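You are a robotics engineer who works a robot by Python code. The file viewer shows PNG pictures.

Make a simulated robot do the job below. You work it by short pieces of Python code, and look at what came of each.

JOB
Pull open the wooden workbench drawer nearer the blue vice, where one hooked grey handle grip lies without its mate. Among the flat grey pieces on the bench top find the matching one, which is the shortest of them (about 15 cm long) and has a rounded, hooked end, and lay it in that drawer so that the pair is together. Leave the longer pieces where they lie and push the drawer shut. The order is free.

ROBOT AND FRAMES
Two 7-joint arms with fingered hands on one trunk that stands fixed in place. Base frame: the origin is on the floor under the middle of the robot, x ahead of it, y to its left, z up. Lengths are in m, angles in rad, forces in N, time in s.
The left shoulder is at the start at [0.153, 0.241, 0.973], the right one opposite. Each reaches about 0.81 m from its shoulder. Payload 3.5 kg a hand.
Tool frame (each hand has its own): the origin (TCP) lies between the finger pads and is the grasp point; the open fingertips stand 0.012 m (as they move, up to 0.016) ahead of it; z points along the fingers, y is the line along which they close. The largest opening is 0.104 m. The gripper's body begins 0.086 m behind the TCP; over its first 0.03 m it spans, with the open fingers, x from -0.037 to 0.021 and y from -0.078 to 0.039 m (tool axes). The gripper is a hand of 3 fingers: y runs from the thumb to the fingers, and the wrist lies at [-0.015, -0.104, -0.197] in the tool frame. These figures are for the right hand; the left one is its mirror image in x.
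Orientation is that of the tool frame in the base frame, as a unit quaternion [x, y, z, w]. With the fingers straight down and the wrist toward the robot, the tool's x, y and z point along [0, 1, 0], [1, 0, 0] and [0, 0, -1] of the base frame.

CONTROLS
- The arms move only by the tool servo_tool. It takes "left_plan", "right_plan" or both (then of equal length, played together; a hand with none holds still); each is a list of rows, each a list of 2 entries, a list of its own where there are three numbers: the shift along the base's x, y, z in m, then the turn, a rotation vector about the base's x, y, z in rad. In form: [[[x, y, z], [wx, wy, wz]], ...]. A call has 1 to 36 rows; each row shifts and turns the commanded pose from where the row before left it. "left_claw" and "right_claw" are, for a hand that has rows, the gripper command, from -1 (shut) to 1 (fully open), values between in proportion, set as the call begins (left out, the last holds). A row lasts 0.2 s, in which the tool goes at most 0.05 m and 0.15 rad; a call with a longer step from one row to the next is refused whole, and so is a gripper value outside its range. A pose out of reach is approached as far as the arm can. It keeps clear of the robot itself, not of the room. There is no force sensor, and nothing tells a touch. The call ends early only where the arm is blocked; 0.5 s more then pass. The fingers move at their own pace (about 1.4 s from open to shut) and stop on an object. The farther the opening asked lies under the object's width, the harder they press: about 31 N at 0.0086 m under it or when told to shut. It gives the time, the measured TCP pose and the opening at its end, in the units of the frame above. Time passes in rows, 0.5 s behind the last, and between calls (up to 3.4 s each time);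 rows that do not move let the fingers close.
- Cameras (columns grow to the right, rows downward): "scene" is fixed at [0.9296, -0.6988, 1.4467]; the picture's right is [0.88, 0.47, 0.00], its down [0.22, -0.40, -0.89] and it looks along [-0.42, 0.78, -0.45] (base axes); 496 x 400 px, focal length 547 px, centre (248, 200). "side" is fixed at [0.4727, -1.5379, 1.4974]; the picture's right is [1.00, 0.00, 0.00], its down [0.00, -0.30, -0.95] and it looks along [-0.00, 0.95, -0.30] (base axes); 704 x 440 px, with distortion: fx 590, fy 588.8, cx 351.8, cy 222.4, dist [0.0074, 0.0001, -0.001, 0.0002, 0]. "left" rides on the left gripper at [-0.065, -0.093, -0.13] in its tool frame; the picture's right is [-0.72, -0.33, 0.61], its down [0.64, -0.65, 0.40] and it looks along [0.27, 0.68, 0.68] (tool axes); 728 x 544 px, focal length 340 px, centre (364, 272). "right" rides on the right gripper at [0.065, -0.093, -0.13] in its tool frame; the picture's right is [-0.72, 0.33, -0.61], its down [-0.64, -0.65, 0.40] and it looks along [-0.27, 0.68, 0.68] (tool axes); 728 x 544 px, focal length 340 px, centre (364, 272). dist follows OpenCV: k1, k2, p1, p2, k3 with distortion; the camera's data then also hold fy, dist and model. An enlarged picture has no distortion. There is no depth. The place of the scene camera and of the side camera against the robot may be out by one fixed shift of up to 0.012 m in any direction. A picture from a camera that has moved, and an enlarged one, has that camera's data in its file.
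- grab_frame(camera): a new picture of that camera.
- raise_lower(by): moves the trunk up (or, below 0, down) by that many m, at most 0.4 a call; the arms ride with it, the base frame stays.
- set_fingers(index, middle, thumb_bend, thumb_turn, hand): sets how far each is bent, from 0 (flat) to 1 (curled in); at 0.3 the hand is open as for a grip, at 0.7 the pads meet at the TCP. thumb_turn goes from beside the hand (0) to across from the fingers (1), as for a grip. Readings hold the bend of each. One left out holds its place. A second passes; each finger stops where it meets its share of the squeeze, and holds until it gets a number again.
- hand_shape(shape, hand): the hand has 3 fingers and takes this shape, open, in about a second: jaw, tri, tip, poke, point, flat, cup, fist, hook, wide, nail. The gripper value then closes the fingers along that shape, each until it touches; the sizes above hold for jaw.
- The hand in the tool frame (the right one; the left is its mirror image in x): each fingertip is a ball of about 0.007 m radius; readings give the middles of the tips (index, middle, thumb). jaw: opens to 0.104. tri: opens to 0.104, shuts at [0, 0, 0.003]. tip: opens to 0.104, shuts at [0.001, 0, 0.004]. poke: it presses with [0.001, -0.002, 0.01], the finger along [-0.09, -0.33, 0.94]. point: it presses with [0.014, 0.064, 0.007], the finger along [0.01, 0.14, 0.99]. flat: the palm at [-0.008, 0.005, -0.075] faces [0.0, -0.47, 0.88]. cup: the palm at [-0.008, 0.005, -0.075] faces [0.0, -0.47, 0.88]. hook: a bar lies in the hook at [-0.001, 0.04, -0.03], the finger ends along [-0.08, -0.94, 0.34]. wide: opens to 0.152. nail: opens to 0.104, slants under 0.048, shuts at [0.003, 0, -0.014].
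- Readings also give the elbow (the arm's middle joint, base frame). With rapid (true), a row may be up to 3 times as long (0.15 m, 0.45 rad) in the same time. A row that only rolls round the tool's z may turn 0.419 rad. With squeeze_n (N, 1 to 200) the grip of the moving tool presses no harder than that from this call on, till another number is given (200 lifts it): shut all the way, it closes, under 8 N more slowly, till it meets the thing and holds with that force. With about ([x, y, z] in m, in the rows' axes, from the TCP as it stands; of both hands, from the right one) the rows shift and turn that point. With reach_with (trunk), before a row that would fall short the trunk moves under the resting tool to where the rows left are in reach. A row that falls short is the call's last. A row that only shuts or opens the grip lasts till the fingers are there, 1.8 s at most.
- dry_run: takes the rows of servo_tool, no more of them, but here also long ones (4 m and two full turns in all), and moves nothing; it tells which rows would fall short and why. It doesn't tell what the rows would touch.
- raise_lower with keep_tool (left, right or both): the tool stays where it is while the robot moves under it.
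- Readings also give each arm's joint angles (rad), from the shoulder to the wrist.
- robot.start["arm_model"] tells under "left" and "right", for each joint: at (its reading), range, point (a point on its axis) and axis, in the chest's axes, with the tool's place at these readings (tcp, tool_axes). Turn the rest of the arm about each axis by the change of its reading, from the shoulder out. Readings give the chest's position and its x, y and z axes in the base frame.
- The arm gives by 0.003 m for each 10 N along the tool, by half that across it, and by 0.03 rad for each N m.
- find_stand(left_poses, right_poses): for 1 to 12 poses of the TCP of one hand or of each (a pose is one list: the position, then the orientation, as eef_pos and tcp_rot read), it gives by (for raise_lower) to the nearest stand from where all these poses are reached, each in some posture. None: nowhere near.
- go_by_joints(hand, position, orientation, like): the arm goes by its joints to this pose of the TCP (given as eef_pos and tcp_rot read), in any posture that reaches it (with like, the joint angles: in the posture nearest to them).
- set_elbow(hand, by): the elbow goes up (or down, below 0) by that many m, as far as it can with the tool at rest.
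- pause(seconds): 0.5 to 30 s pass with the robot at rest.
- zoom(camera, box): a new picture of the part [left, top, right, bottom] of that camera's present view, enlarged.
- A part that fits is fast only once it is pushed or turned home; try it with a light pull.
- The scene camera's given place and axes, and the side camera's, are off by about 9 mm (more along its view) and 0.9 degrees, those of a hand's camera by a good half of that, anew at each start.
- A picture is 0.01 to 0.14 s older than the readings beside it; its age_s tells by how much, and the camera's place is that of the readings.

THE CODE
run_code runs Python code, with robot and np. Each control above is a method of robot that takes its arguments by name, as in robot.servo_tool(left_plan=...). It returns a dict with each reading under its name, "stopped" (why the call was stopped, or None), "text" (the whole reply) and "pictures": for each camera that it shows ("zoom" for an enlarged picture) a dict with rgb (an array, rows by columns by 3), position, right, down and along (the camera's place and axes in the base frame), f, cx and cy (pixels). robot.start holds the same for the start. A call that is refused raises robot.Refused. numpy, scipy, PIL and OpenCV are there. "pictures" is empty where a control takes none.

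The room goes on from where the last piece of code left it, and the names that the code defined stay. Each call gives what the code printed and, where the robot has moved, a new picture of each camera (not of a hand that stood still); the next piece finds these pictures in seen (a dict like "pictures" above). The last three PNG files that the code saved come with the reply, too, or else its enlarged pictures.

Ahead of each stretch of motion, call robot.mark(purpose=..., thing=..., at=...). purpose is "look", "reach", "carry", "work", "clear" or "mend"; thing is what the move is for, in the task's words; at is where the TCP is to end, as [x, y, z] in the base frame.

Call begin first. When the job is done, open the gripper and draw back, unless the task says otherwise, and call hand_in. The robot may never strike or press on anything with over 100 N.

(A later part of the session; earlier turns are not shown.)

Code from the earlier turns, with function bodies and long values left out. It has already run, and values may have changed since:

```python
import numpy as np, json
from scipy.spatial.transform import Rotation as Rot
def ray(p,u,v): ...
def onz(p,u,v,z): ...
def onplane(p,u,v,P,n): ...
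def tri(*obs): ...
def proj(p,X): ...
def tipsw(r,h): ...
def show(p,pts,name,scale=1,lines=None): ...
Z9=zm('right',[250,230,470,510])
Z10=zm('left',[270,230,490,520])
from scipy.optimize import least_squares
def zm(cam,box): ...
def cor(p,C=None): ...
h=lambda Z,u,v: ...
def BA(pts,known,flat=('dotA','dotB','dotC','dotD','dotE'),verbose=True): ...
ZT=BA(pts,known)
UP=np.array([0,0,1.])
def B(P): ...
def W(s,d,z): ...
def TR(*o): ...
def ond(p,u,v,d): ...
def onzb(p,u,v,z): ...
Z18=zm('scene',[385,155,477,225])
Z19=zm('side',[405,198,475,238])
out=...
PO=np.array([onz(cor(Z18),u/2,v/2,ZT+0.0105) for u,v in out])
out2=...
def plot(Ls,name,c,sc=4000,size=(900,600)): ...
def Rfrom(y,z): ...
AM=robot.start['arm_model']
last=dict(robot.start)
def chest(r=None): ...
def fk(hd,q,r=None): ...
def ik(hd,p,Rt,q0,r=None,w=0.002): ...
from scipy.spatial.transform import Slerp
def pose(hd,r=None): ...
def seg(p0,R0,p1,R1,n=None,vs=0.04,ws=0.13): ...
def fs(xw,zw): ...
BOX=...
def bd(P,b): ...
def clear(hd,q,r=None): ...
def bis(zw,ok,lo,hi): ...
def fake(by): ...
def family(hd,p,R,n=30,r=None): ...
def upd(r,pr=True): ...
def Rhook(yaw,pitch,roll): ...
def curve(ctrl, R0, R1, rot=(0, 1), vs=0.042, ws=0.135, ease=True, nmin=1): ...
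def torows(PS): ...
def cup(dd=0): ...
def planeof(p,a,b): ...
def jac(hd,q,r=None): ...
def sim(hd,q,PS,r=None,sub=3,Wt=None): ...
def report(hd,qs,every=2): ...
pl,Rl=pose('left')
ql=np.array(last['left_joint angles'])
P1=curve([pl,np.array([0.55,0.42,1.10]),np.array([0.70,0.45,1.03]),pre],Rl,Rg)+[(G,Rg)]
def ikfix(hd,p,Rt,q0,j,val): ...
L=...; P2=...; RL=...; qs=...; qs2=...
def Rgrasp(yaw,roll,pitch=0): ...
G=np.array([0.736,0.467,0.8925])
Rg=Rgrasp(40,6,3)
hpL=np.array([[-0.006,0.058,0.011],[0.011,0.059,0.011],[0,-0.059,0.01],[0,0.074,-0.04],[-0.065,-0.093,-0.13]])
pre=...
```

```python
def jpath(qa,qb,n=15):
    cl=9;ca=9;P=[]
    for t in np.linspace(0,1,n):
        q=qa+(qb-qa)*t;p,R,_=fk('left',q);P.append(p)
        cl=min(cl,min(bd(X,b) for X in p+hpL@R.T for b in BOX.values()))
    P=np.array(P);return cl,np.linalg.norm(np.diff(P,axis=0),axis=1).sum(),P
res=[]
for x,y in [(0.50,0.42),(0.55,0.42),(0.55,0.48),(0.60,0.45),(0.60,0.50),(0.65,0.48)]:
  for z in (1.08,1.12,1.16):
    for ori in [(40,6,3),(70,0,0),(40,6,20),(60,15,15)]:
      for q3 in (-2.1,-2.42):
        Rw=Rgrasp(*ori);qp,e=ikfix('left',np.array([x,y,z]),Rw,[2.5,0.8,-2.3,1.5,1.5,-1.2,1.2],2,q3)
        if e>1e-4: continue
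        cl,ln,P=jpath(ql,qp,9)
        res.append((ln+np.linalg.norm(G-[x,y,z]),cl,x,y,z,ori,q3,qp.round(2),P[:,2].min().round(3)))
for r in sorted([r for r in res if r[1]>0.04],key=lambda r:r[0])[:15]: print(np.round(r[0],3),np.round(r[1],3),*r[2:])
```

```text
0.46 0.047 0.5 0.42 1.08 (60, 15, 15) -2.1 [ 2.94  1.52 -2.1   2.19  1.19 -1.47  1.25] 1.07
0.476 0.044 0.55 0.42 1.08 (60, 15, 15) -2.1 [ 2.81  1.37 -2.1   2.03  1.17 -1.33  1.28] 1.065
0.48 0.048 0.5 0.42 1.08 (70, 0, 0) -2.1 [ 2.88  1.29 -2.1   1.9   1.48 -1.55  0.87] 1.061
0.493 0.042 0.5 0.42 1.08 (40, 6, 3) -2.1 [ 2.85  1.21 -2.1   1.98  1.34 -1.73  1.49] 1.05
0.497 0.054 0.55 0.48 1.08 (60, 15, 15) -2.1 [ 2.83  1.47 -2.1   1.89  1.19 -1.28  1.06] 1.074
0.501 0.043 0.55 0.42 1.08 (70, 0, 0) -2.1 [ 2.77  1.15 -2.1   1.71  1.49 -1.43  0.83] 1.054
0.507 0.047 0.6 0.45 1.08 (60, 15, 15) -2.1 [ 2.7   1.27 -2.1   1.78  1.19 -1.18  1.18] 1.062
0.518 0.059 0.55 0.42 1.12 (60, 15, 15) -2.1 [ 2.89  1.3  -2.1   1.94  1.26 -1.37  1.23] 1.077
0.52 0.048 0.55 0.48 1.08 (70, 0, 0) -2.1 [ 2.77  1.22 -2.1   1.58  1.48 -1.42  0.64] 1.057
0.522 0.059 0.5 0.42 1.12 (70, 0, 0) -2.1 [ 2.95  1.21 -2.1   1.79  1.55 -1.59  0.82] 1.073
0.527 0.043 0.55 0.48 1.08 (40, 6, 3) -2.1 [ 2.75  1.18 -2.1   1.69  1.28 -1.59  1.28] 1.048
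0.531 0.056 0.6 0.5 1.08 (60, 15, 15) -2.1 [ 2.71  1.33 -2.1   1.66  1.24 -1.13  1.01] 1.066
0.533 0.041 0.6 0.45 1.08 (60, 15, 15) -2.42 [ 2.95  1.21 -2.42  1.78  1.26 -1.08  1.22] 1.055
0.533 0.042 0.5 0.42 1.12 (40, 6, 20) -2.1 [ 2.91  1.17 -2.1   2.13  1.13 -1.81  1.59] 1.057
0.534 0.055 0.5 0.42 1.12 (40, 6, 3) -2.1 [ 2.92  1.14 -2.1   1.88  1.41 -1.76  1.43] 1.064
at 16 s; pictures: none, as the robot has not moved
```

```python
L=W(0.355,0.445,0.732);RL=Rgrasp(36,6,3)
for wp,ori,q3 in [((0.55,0.45,1.09),(55,12,12),-2.1),((0.55,0.45,1.09),(55,12,12),-2.25),((0.58,0.46,1.10),(55,12,12),-2.25)]:
    wp=np.array(wp);Rw=Rgrasp(*ori);qp,e=ikfix('left',wp,Rw,[2.8,1.3,-2.1,1.9,1.2,-1.3,1.2],2,q3)
    cl,ln,P=jpath(ql,qp,25);print(wp,qp,e,'clear',cl,'len',ln);
    P1=curve([wp,np.array([0.68,0.465,1.04]),G+[-0.005,0,0.09],G+UP*0.035],Rw,Rg,rot=(0,0.8))+[(G,Rg)]
    qs=sim('left',qp,P1);report('left',qs,4)
    P2=[(G,Rg)]+curve([G+UP*0.04,np.array([0.68,0.40,0.99]),W(0.35,0.5,1.03),L+UP*0.2],Rg,RL)+curve([L+UP*0.2,L],RL,RL)[1:]
    qs2=sim('left',qs[-1],P2);report('left',qs2,8)
print(P.round(3)[::3])
```

```text
[0.55 0.45 1.09] [ 2.8236  1.3264 -2.1     1.9057  1.2147 -1.4089  1.2152] 1.2863232364557267e-11 clear 0.04943549852873838 len 0.227808030633879
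0 [ 2.82  1.33 -2.1   1.91  1.21 -1.41  1.22] [0.174 0.528 1.149] ('jaws', 0.233)
4 [ 2.48  0.94 -2.16  1.37  1.28 -1.15  1.27] [0.275 0.472 1.183] ('jaws', 0.195)
8 [ 2.13  0.65 -2.15  0.85  1.41 -1.03  1.22] [0.356 0.405 1.137] ('jaws', 0.13)
9 [ 2.07  0.65 -2.17  0.87  1.38 -0.98  1.28] [0.359 0.407 1.123] ('jaws', 0.112)
0 [ 2.07  0.65 -2.17  0.87  1.38 -0.98  1.28] [0.359 0.407 1.123] ('jaws', 0.112)
8 [ 2.43  0.5  -2.11  1.59  1.4  -1.48  1.94] [0.344 0.366 1.221] ('jaws', 0.188)
16 [ 2.23  0.06 -2.09  1.63  1.44 -1.55  2.49] [0.392 0.234 1.183] ('jaws', 0.167)
21 [ 1.93 -0.05 -2.26  1.49  1.24 -1.4   2.64] [0.409 0.205 1.091] ('jaws', 0.096)
[0.55 0.45 1.09] [ 2.9476  1.3048 -2.25    1.9057  1.2383 -1.3705  1.2292] 3.9679406199139114e-07 clear 0.047765520962878893 len 0.2359460269382707
0 [ 2.95  1.3  -2.25  1.91  1.24 -1.37  1.23] [0.169 0.527 1.159] ('jaws', 0.236)
4 [ 2.55  0.91 -2.28  1.37  1.34 -1.1   1.29] [0.273 0.467 1.195] ('jaws', 0.201)
8 [ 2.16  0.63 -2.25  0.85  1.48 -0.99  1.23] [0.357 0.401 1.145] ('jaws', 0.136)
9 [ 2.11  0.63 -2.27  0.87  1.45 -0.94  1.29] [0.36  0.402 1.13 ] ('jaws', 0.118)
0 [ 2.11  0.63 -2.27  0.87  1.45 -0.94  1.29] [0.36  0.402 1.13 ] ('jaws', 0.118)
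8 [ 2.49  0.46 -2.22  1.59  1.46 -1.41  1.95] [0.339 0.356 1.236] ('jaws', 0.193)
16 [ 2.3   0.01 -2.17  1.63  1.51 -1.47  2.5 ] [0.385 0.222 1.199] ('jaws', 0.181)
21 [ 1.99 -0.1  -2.35  1.49  1.32 -1.33  2.66] [0.406 0.192 1.106] ('jaws', 0.112)
[0.58 0.46 1.1 ] [ 2.8888  1.2117 -2.25    1.7536  1.2779 -1.2872  1.183 ] 2.3392383126924146e-11 clear 0.04952059872991024 len 0.2804160758148912
0 [ 2.89  1.21 -2.25  1.75  1.28 -1.29  1.18] [0.186 0.516 1.178] ('jaws', 0.238)
4 [ 2.51  0.87 -2.28  1.3   1.36 -1.08  1.26] [0.284 0.459 1.195] ('jaws', 0.199)
8 [ 2.16  0.63 -2.25  0.85  1.48 -0.99  1.23] [0.357 0.401 1.145] ('jaws', 0.136)
9 [ 2.11  0.63 -2.27  0.87  1.45 -0.94  1.29] [0.36  0.402 1.13 ] ('jaws', 0.118)
0 [ 2.11  0.63 -2.27  0.87  1.45 -0.94  1.29] [0.36  0.402 1.13 ] ('jaws', 0.118)
8 [ 2.49  0.46 -2.22  1.59  1.47 -1.41  1.95] [0.339 0.356 1.236] ('jaws', 0.193)
16 [ 2.3   0.01 -2.17  1.63  1.51 -1.47  2.5 ] [0.385 0.222 1.2  ] ('jaws', 0.181)
21 [ 1.99 -0.1  -2.35  1.49  1.32 -1.33  2.66] [0.406 0.192 1.106] ('jaws', 0.112)
[[0.368 0.346 1.077]
 [0.396 0.354 1.075]
 [0.426 0.359 1.072]
 [0.458 0.36  1.068]
 [0.49  0.361 1.065]
 [0.521 0.366 1.065]
 [0.548 0.381 1.069]
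 [0.569 0.411 1.08 ]
 [0.58  0.46  1.1  ]]
at 16 s; pictures: none, as the robot has not moved
```

```python
robot.mark(purpose='reach',thing='short hooked grey piece',at=[float(x) for x in G])
upd(robot.go_by_joints(hand='left',position=[float(x) for x in wp],orientation=[float(x) for x in Rw.as_quat()],like=[float(x) for x in qp]))
cmdL=(wp,Rw)
Z27=zm('left',[0,0,728,544]); show(cor(Z27),tipsw(last,'left'),'a.png',2,[list(PO)+[PO[0]]])
```

```text
clock: 20.0
left_eef_pos: [0.5807, 0.4594, 1.0997]
left_tcp_rot: [0.448, 0.882, 0.043, 0.142]
left_finger_gap: 0.1038
left_shape: jaw
left_bend: [0.3, 0.3, 0.3, 0.97]
left_fingertips: [[-0.0059, 0.0579, 0.0036], [0.0115, 0.0592, 0.0039], [0.0005, -0.059, 0.0018]]
left_joint angles: [2.782, 1.241, -2.108, 1.752, 1.246, -1.328, 1.164]
left_elbow: [0.1889, 0.5177, 1.1652]
right_eef_pos: [0.4904, -0.0438, 0.7954]
right_tcp_rot: [-0.615, 0.173, -0.163, 0.752]
right_finger_gap: 0.0357
right_shape: hook
right_bend: [0.68, 0.6, 0.76, 0.13]
right_fingertips: [[0.0077, 0.0277, -0.0192], [-0.0097, 0.0307, -0.0124], [0.0489, 0.0481, -0.0421]]
right_joint angles: [0.625, 0.827, -0.915, 2.068, 1.086, -0.501, 2.875]
right_elbow: [0.2062, -0.4467, 0.8767]
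trunk travel left (down, up): [-0.175, 0.579]
chest position: [0.0893, 0.0001, 1.0799]
chest axes: [[0.9684, -0.0001, -0.2496], [0.0, 1.0, -0.0004], [0.2496, 0.0004, 0.9684]]
at 20 s; pictures: scene, left, side, a.png
```

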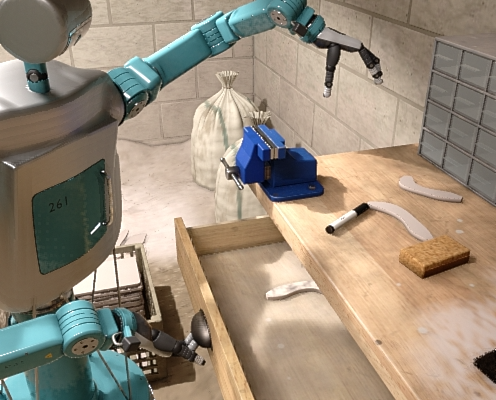

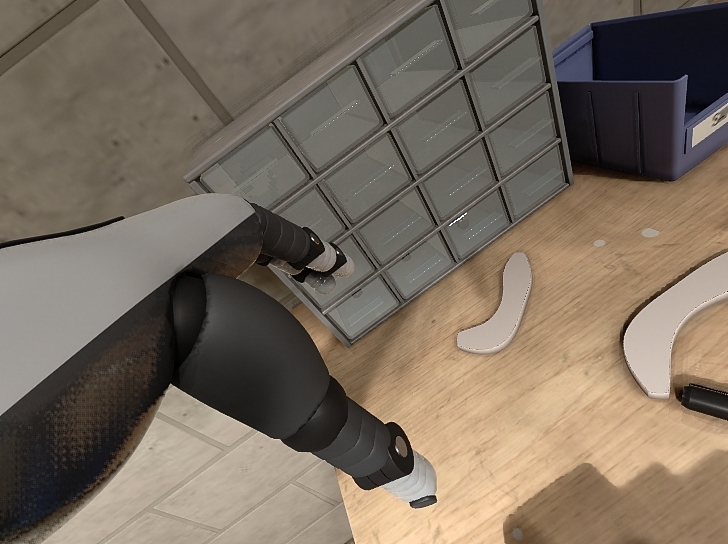

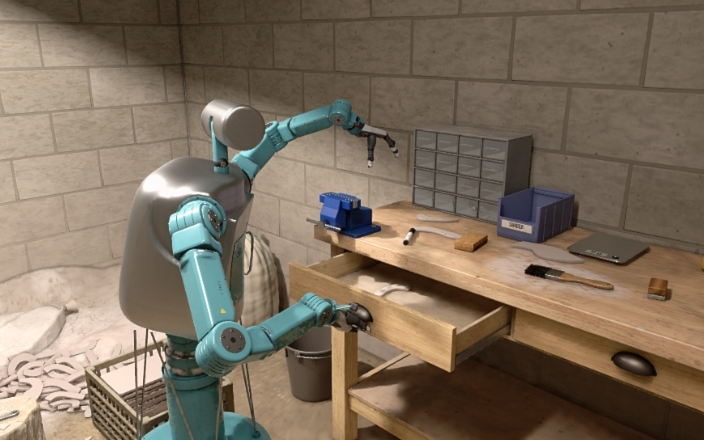

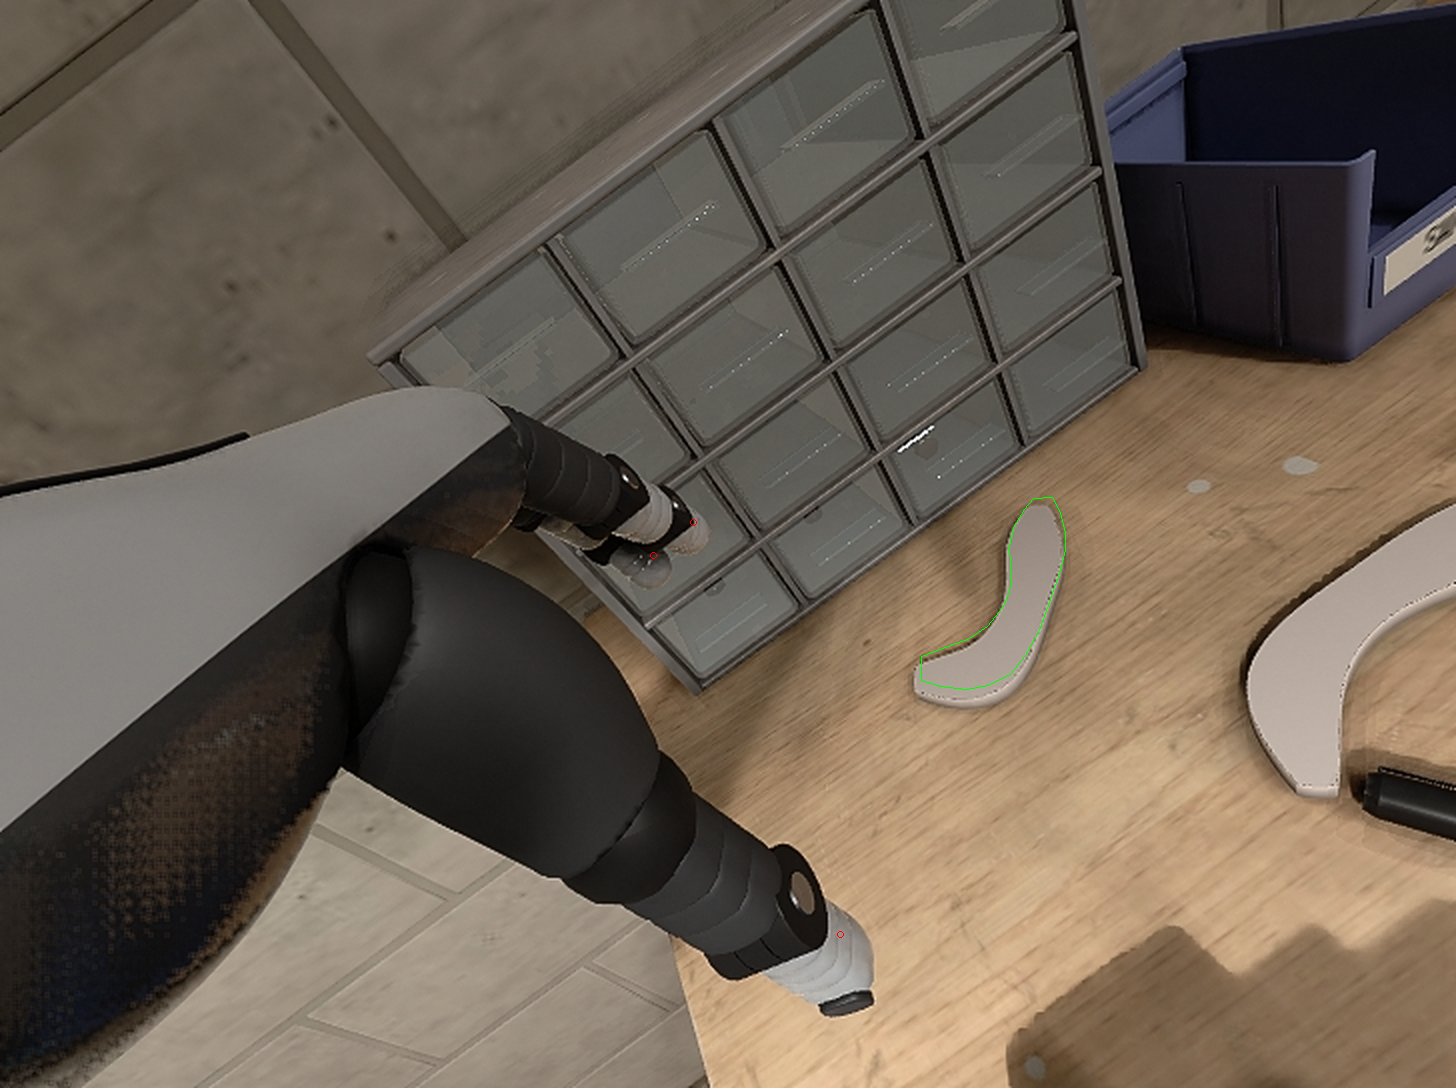

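```python
def rel(p,r,hd):
    P,R=pose(hd,r);return R.inv().apply(np.array(p['position'])-P),R.inv().apply(np.array([p['right'],p['down'],p['along']]))
print(rel(Z10,robot.start,'left'));print(rel(Z27,last,'left'));print(rel(seen['left'],last,'left'))
print({k:v for k,v in Z27.items() if k!='rgb'})
Z28=zm('left',[430,215,680,375]); show(cor(Z28),[],'a.png',2,[list(PO)+[PO[0]]])
```

```text
(array([-0.0683, -0.0929, -0.1296]), array([[-0.7188, -0.3274,  0.6133],
       [ 0.6416, -0.6521,  0.4039],
       [ 0.2677,  0.6838,  0.6787]]))
(array([-0.0656, -0.0947, -0.1296]), array([[-0.7194, -0.3268,  0.6129],
       [ 0.6404, -0.6539,  0.4029],
       [ 0.2692,  0.6823,  0.6797]]))
(array([-0.0656, -0.0947, -0.1296]), array([[-0.7194, -0.3268,  0.6129],
       [ 0.6404, -0.6539,  0.4029],
       [ 0.2692,  0.6823,  0.6797]]))
{'position': array([0.5062, 0.3571, 1.2183]), 'right': array([ 0.3248, -0.8029, -0.4999]), 'down': array([-0.7498,  0.1037, -0.6535]), 'along': array([ 0.5765,  0.5871, -0.5683]), 'f': 339.8, 'cx': 364.0, 'cy': 272.0, 'age_s': 0.018, 'cam': 'left'}
at 20 s; pictures: a.png
```

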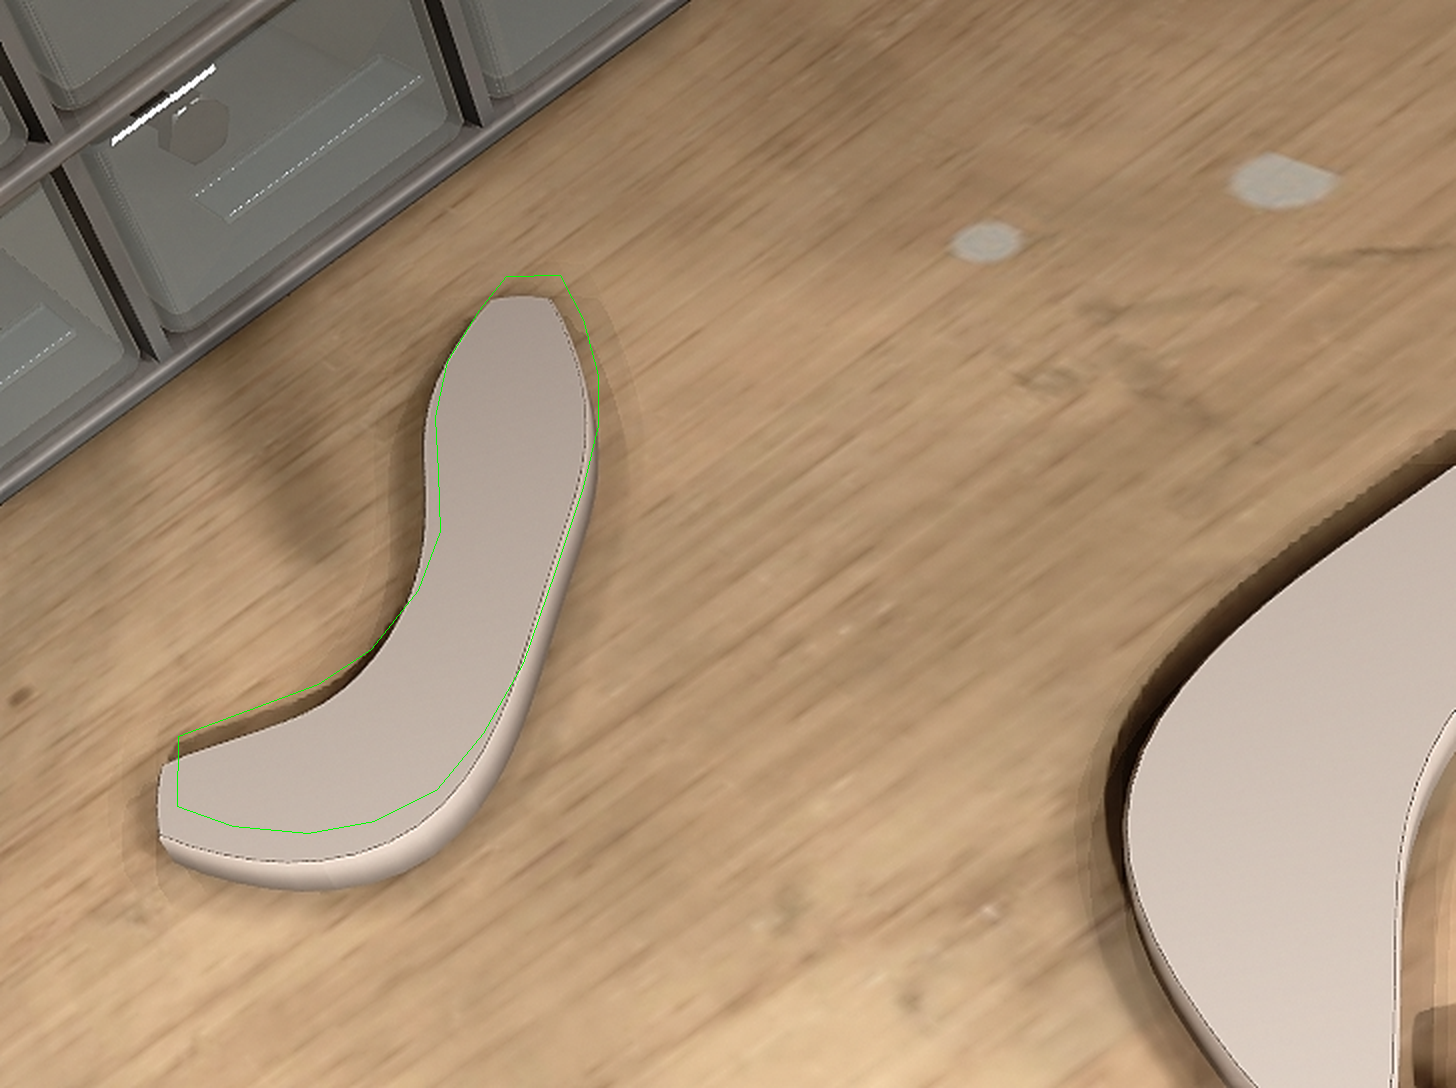

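```python
MNT={'left':rel(cor(Z10),robot.start,'left'),'right':rel(cor(Z9),robot.start,'right')}
def hc(p,hd,r=None):
    P,R=pose(hd,r);t,ax=MNT[hd];q=dict(p);q['position']=P+R.apply(t);q['right'],q['down'],q['along']=R.apply(ax);return q
H=hc(Z28,'left')
print('dots',onz(H,986/2,242/2,ZT),onz(H,1283/2,182/2,ZT),onz(H,20/2,696/2,ZT),'want [0.8603 0.3678] [0.8671 0.3215] [0.7514 0.5563]')
o3=[(161,836),(220,854),(290,862),(360,852),(420,822),(470,772),(505,705),(535,620),(565,530),(585,450),(582,375),(550,298),(493,298),(455,350),(428,410),(425,480),(424,550),(405,610),(370,660),(320,706),(240,738),(163,766)]
PO3=np.array([onz(H,u/2,v/2,0.8888) for u,v in o3])
PO=np.array([onz(cor(Z18),u/2,v/2,0.8888) for u,v in out]);PO2=np.array([onz(cor(Z19),u/2,v/2,0.8888) for u,v in out2])
G=np.array([0.735,0.468,0.8925])
def circ(c,r=0.007): return [c+r*np.array([np.cos(t),np.sin(t),0]) for t in np.linspace(0,6.28,14)]
tips=[G+Rg.apply(t) for t in ([-0.006,0.024,0.006],[0.011,0.024,0.006],[0,-0.024,0.005])]
plot([PO,PO2,PO3]+[circ(t) for t in tips],'a.png',(0.77,0.47),sc=5000)
```

```text
dots [0.8593 0.3668 0.8789] [0.8658 0.32   0.8789] [0.7516 0.5523 0.8789] want [0.8603 0.3678] [0.8671 0.3215] [0.7514 0.5563]
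at 20 s; pictures: a.png
```

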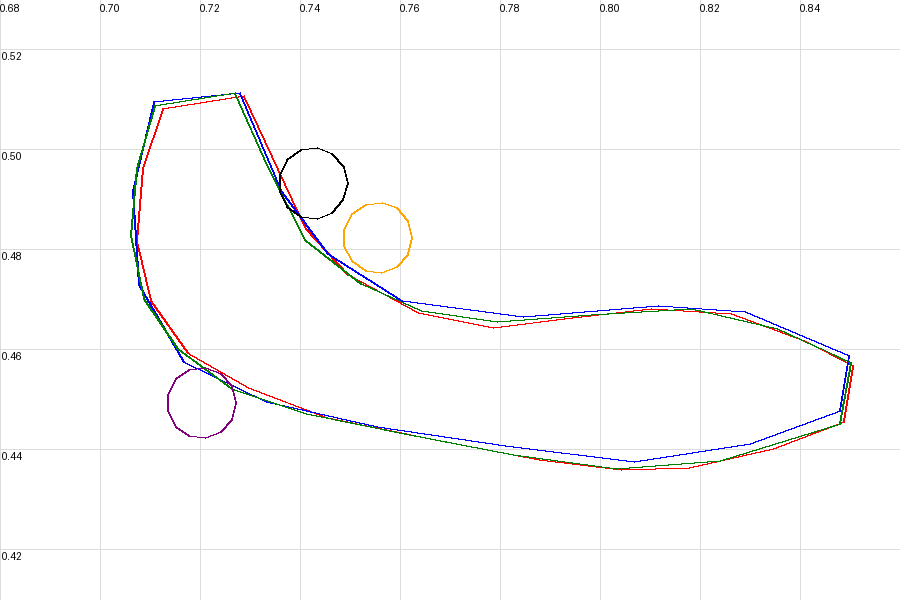

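```python
G=np.array([0.7395,0.4628,0.8925]);Rg=Rgrasp(38,6,3)
wp,Rw=cmdL
pre=G+UP*0.03
P1=curve([wp,np.array([0.68,0.465,1.04]),G+[-0.005,0,0.09],pre],Rw,Rg,rot=(0,0.8),vs=0.035)
qs=sim('left',last['left_joint angles'],P1+[(G,Rg)]);report('left',qs,3)
d=robot.dry_run(left_plan=torows(P1+[(G,Rg)]))['text'];print(d)
if d.startswith('every'):
    robot.mark(purpose='reach',thing='short hooked grey piece',at=[float(x) for x in G])
    upd(robot.servo_tool(left_plan=torows(P1),left_claw=0.05));cmdL=P1[-1]
    T=tipsw(last,'left');print(T,clear('left',last['left_joint angles']))
    Z29=zm('left',[250,180,580,480]); show(hc(Z29,'left'),T,'a.png',2,[list(PO3)+[PO3[0]]])
    Z30=zm('scene',[360,125,480,225]); show(cor(Z30),T,'b.png',2,[list(PO3)+[PO3[0]]])
```

```text
0 [ 2.78  1.24 -2.11  1.75  1.25 -1.33  1.16] [0.19  0.518 1.165] ('jaws', 0.234)
3 [ 2.57  1.02 -2.15  1.48  1.26 -1.19  1.25] [0.25  0.485 1.185] ('jaws', 0.21)
6 [ 2.3   0.74 -2.16  1.05  1.36 -1.11  1.26] [0.328 0.427 1.169] ('jaws', 0.164)
9 [ 2.11  0.62 -2.15  0.81  1.41 -1.04  1.25] [0.362 0.396 1.133] ('jaws', 0.125)
10 [ 2.06  0.62 -2.16  0.83  1.38 -1.    1.3 ] [0.364 0.397 1.12 ] ('jaws', 0.11)
every row is in reach
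left fingertips at the last pose, as now bent (base frame): [[0.78, 0.505, 0.893], [0.767, 0.516, 0.891], [0.704, 0.416, 0.888]]
clock: 23.0
left_eef_pos: [0.7401, 0.4637, 0.9237]
left_tcp_rot: [0.323, 0.945, 0.005, 0.058]
left_finger_gap: 0.0542
left_shape: jaw
left_bend: [0.49, 0.49, 0.49, 1.0]
left_fingertips: [[-0.0062, 0.0347, 0.0043], [0.0112, 0.0336, 0.0039], [0.0003, -0.0348, 0.0036]]
left_joint angles: [2.077, 0.635, -2.049, 0.812, 1.335, -1.082, 1.239]
left_elbow: [0.3621, 0.3976, 1.1279]
right_eef_pos: [0.4903, -0.0439, 0.7951]
right_tcp_rot: [-0.615, 0.173, -0.162, 0.752]
right_finger_gap: 0.0358
right_shape: hook
right_bend: [0.68, 0.6, 0.76, 0.13]
right_fingertips: [[0.0077, 0.0277, -0.0192], [-0.0097, 0.0307, -0.0124], [0.0489, 0.0481, -0.0421]]
right_joint angles: [0.625, 0.827, -0.915, 2.068, 1.087, -0.501, 2.873]
right_elbow: [0.2041, -0.4479, 0.8777]
left joints allow a turn about the tool's z of: [1.047, -0.349]
trunk travel left (down, up): [-0.175, 0.579]
chest position: [0.0893, 0.0001, 1.0801]
chest axes: [[0.9684, -0.0001, -0.2495], [0.0, 1.0, -0.0004], [0.2495, 0.0004, 0.9684]]
[[0.7666 0.4873 0.9217]
 [0.7522 0.497  0.9202]
 [0.7191 0.4362 0.9185]] ('jaws', 0.121)
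at 23 s; pictures: scene, left, side, a.png, b.png
```

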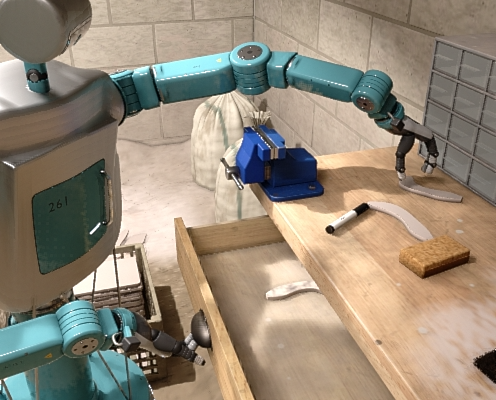

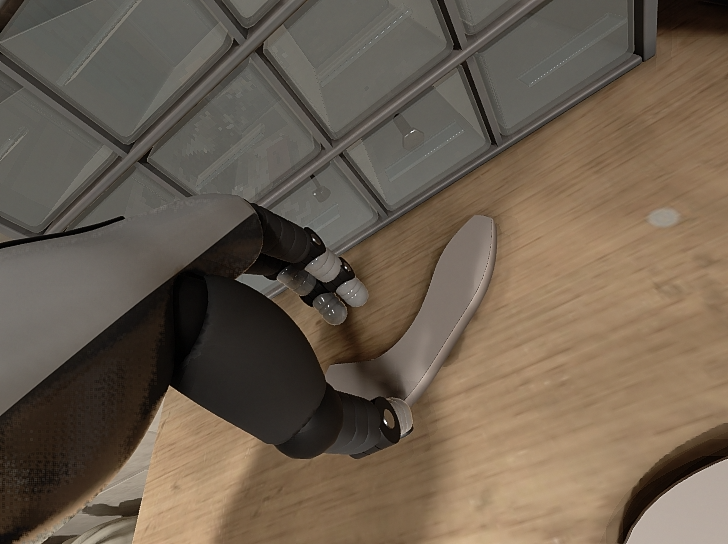

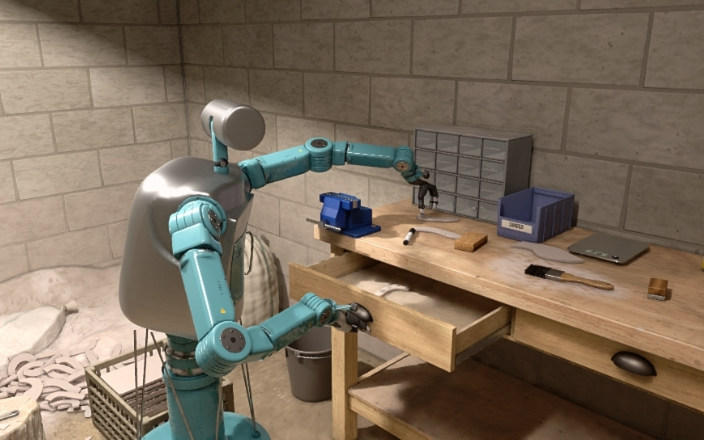

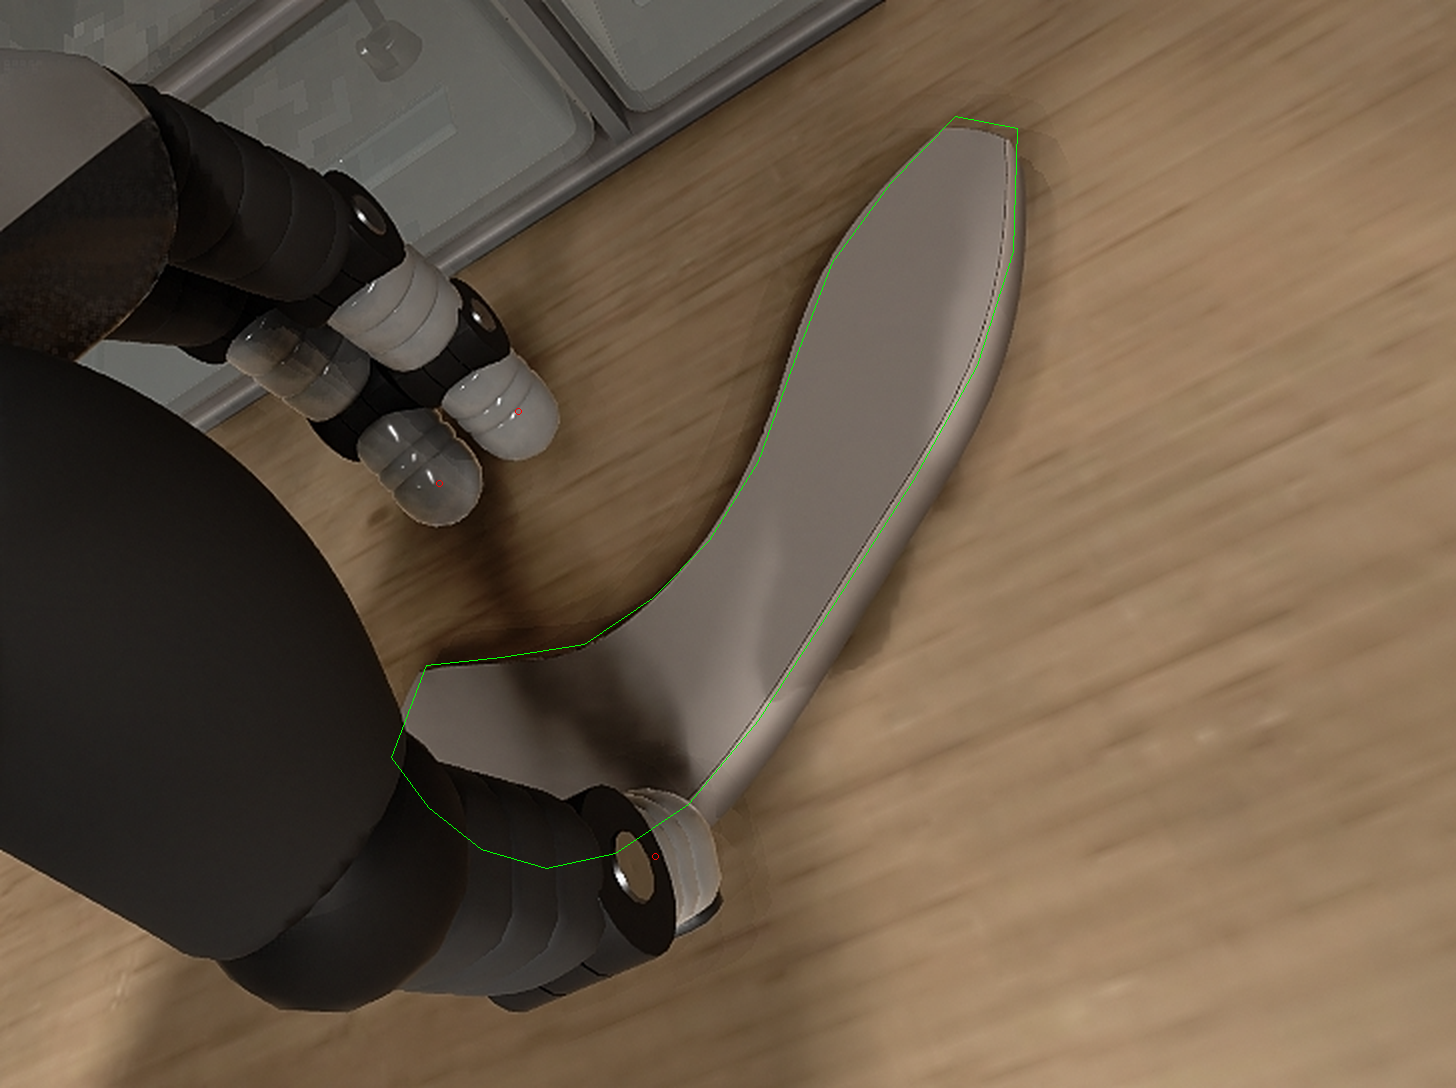

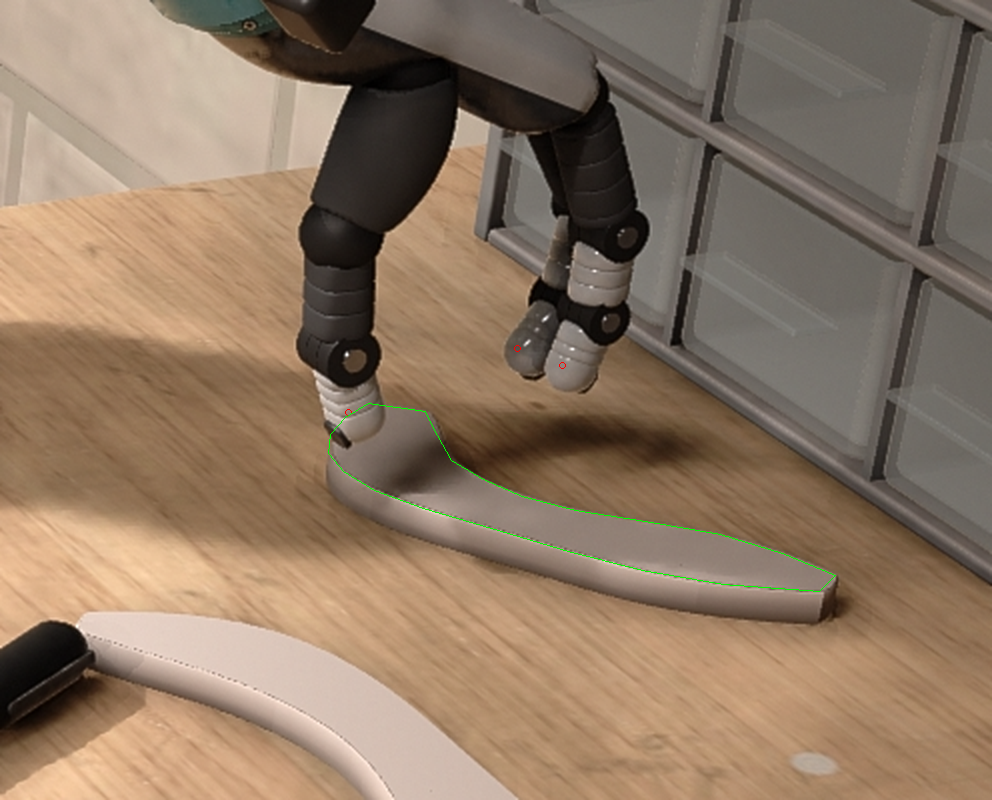

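```python
p1,R1=cmdL
G=np.array([0.7392,0.4622,0.8900]);Rg=Rgrasp(38,6,1.5)
sl=Slerp([0,1],Rot.concatenate([R1,Rg]))
PS=[(p1+(G-p1)*t,sl(t)) for t in (0,0.35,0.68,0.9,1)]
d=robot.dry_run(left_plan=torows(PS))['text'];print(d)
if d.startswith('every'):
    robot.mark(purpose='reach',thing='short hooked grey piece',at=[float(x) for x in G])
    upd(robot.servo_tool(left_plan=torows(PS)),False);cmdL=PS[-1]
    print(last['left_eef_pos'],last['stopped'],tipsw(last,'left'))
    if last['stopped'] is None and abs(last['left_eef_pos'][2]-0.891)<0.003:
        upd(robot.servo_tool(left_plan=[[[0,0,0],[0,0,0]]],left_claw=-1,squeeze_n=18))
    T=tipsw(last,'left');print(T,clear('left',last['left_joint angles']))
    Z29=zm('left',[250,150,580,450]); show(hc(Z29,'left'),T,'a.png',2,[list(PO3)+[PO3[0]]])
    Z30=zm('scene',[380,140,470,215]); show(cor(Z30),T,'b.png',2,[list(PO3)+[PO3[0]]])
```

```text
every row is in reach
left fingertips at the last pose, as now bent (base frame): [[0.766, 0.486, 0.888], [0.752, 0.496, 0.886], [0.718, 0.435, 0.886]]
[0.7388, 0.4637, 0.8927] None [[0.7654 0.487  0.8899]
 [0.7511 0.4969 0.8884]
 [0.7175 0.4363 0.8883]]
clock: 25.0
left_eef_pos: [0.7387, 0.4634, 0.8928]
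left_tcp_rot: [0.327, 0.944, -0.006, 0.053]
left_finger_gap: 0.043
left_shape: jaw
left_bend: [0.55, 0.55, 0.52, 1.0]
left_fingertips: [[-0.0059, 0.0272, 0.004], [0.0113, 0.0273, 0.0045], [-0.0001, -0.0304, 0.003]]
left_joint angles: [2.009, 0.634, -2.028, 0.785, 1.339, -1.044, 1.23]
left_elbow: [0.3652, 0.3971, 1.1121]
right_eef_pos: [0.4883, -0.0449, 0.7946]
right_tcp_rot: [-0.615, 0.173, -0.162, 0.752]
right_finger_gap: 0.0357
right_shape: hook
right_bend: [0.68, 0.6, 0.76, 0.13]
right_fingertips: [[0.0083, 0.0271, -0.0205], [-0.0098, 0.0296, -0.0126], [0.0489, 0.0481, -0.0421]]
right_joint angles: [0.625, 0.827, -0.915, 2.066, 1.087, -0.501, 2.871]
right_elbow: [0.2041, -0.4479, 0.8777]
left joints allow a turn about the tool's z of: [1.047, -0.349]
trunk travel left (down, up): [-0.175, 0.579]
chest position: [0.089, -0.0001, 1.0802]
chest axes: [[0.9685, -0.0001, -0.2491], [0.0, 1.0, -0.0002], [0.2491, 0.0002, 0.9685]]
[[0.7605 0.481  0.8901]
 [0.7472 0.4916 0.8878]
 [0.7203 0.4393 0.8891]] ('jaws', 0.103)
at 25 s; pictures: scene, left, side, a.png, b.png
```

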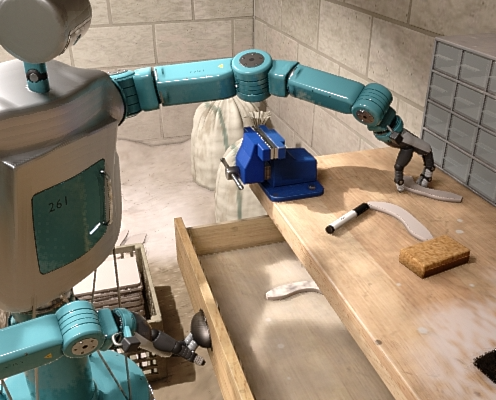

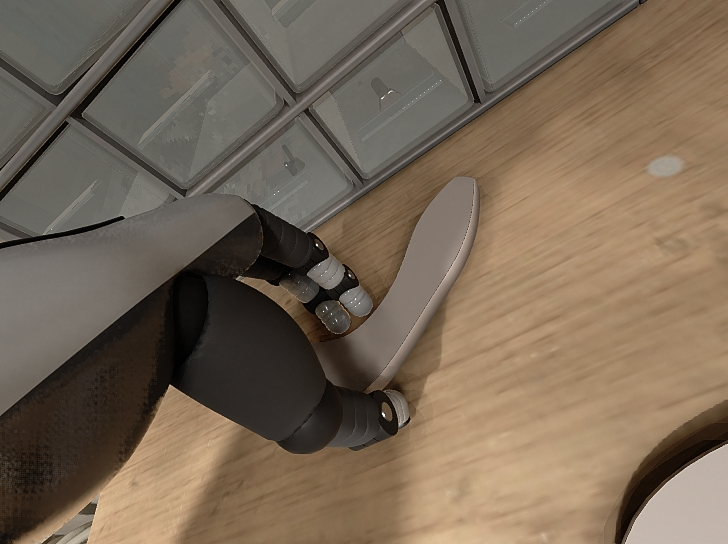

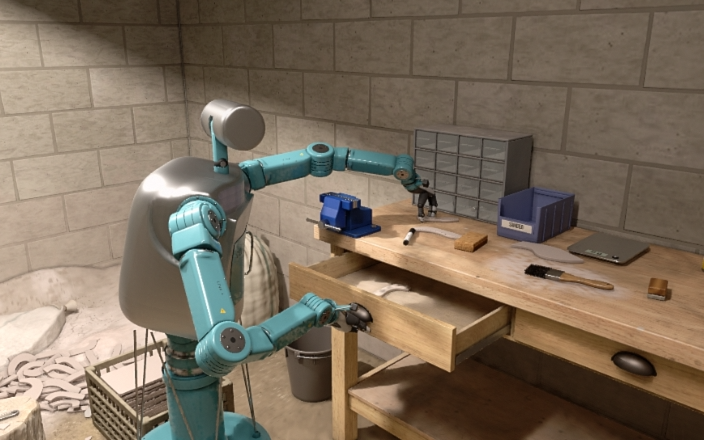

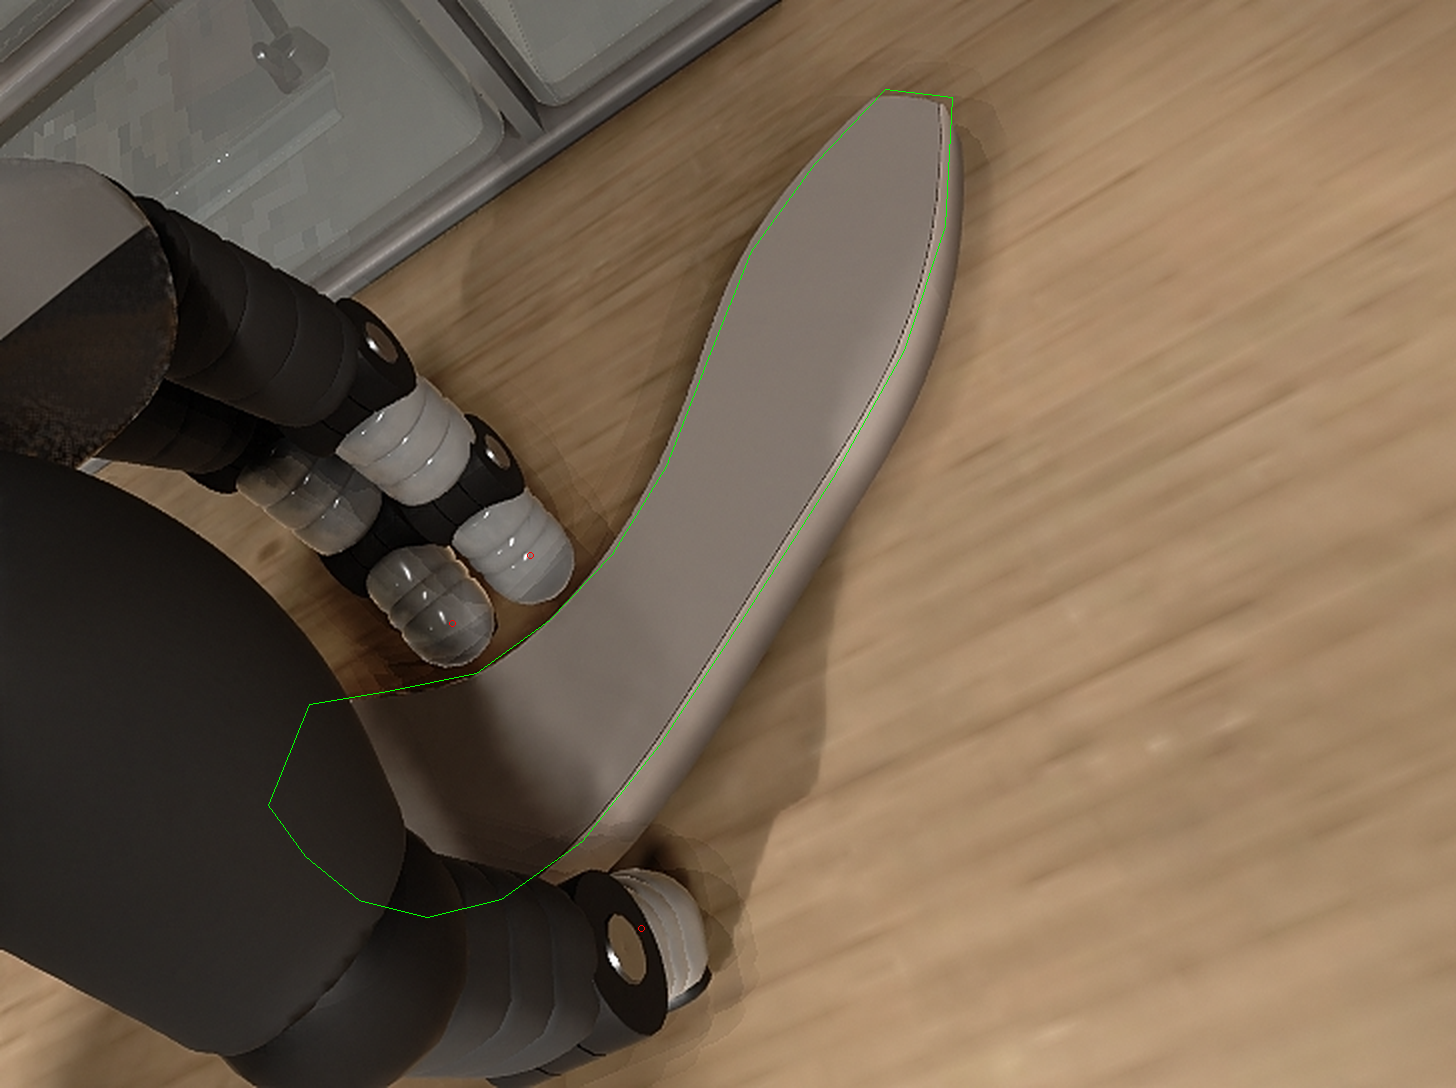

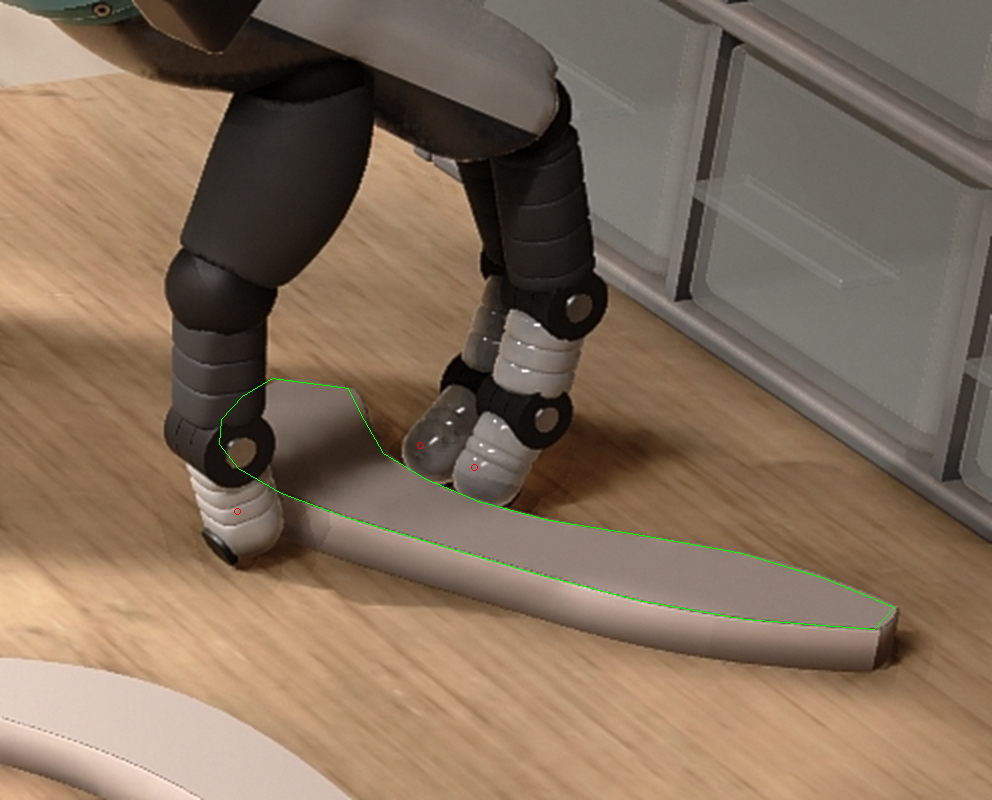

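```python
robot.mark(purpose='reach',thing='short hooked grey piece',at=[float(x) for x in G+UP*0.0025])
upd(robot.servo_tool(left_plan=[[[0,0,0.0025],[0,0,0]],[[0,0,0],[0,0,0]],[[0,0,0],[0,0,0]]],left_claw=-1,squeeze_n=25));cmdL=(G+UP*0.0025,Rg)
T=tipsw(last,'left');print(T,clear('left',last['left_joint angles']))
Z29=zm('left',[250,150,580,450]); show(hc(Z29,'left'),T,'a.png',2,[list(PO3)+[PO3[0]]])
Z30=zm('scene',[380,140,470,215]); show(cor(Z30),T,'b.png',2,[list(PO3)+[PO3[0]]])
```

```text
clock: 26.1
left_eef_pos: [0.7406, 0.4631, 0.8926]
left_tcp_rot: [0.327, 0.944, -0.005, 0.053]
left_finger_gap: 0.0244
left_shape: jaw
left_bend: [0.61, 0.62, 0.58, 1.0]
left_fingertips: [[-0.0061, 0.0179, 0.0038], [0.0109, 0.0177, 0.0044], [0.0003, -0.0229, 0.0032]]
left_joint angles: [2.012, 0.634, -2.028, 0.789, 1.335, -1.047, 1.234]
left_elbow: [0.3652, 0.3971, 1.1121]
right_eef_pos: [0.4885, -0.045, 0.7946]
right_tcp_rot: [-0.615, 0.174, -0.163, 0.751]
right_finger_gap: 0.0361
right_shape: hook
right_bend: [0.68, 0.6, 0.76, 0.13]
right_fingertips: [[0.0069, 0.0267, -0.0189], [-0.0098, 0.0296, -0.0126], [0.0489, 0.0481, -0.0421]]
right_joint angles: [0.625, 0.827, -0.915, 2.068, 1.087, -0.501, 2.871]
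right_elbow: [0.2041, -0.4479, 0.8777]
left joints allow a turn about the tool's z of: [1.047, -0.349]
trunk travel left (down, up): [-0.175, 0.579]
chest position: [0.0893, 0.0001, 1.0801]
chest axes: [[0.9684, -0.0001, -0.2495], [0.0, 1.0, -0.0004], [0.2495, 0.0004, 0.9684]]
[[0.7568 0.4732 0.8899]
 [0.7434 0.4835 0.8875]
 [0.7265 0.4451 0.8888]] ('jaws', 0.103)
at 26 s; pictures: scene, left, side, a.png, b.png
```

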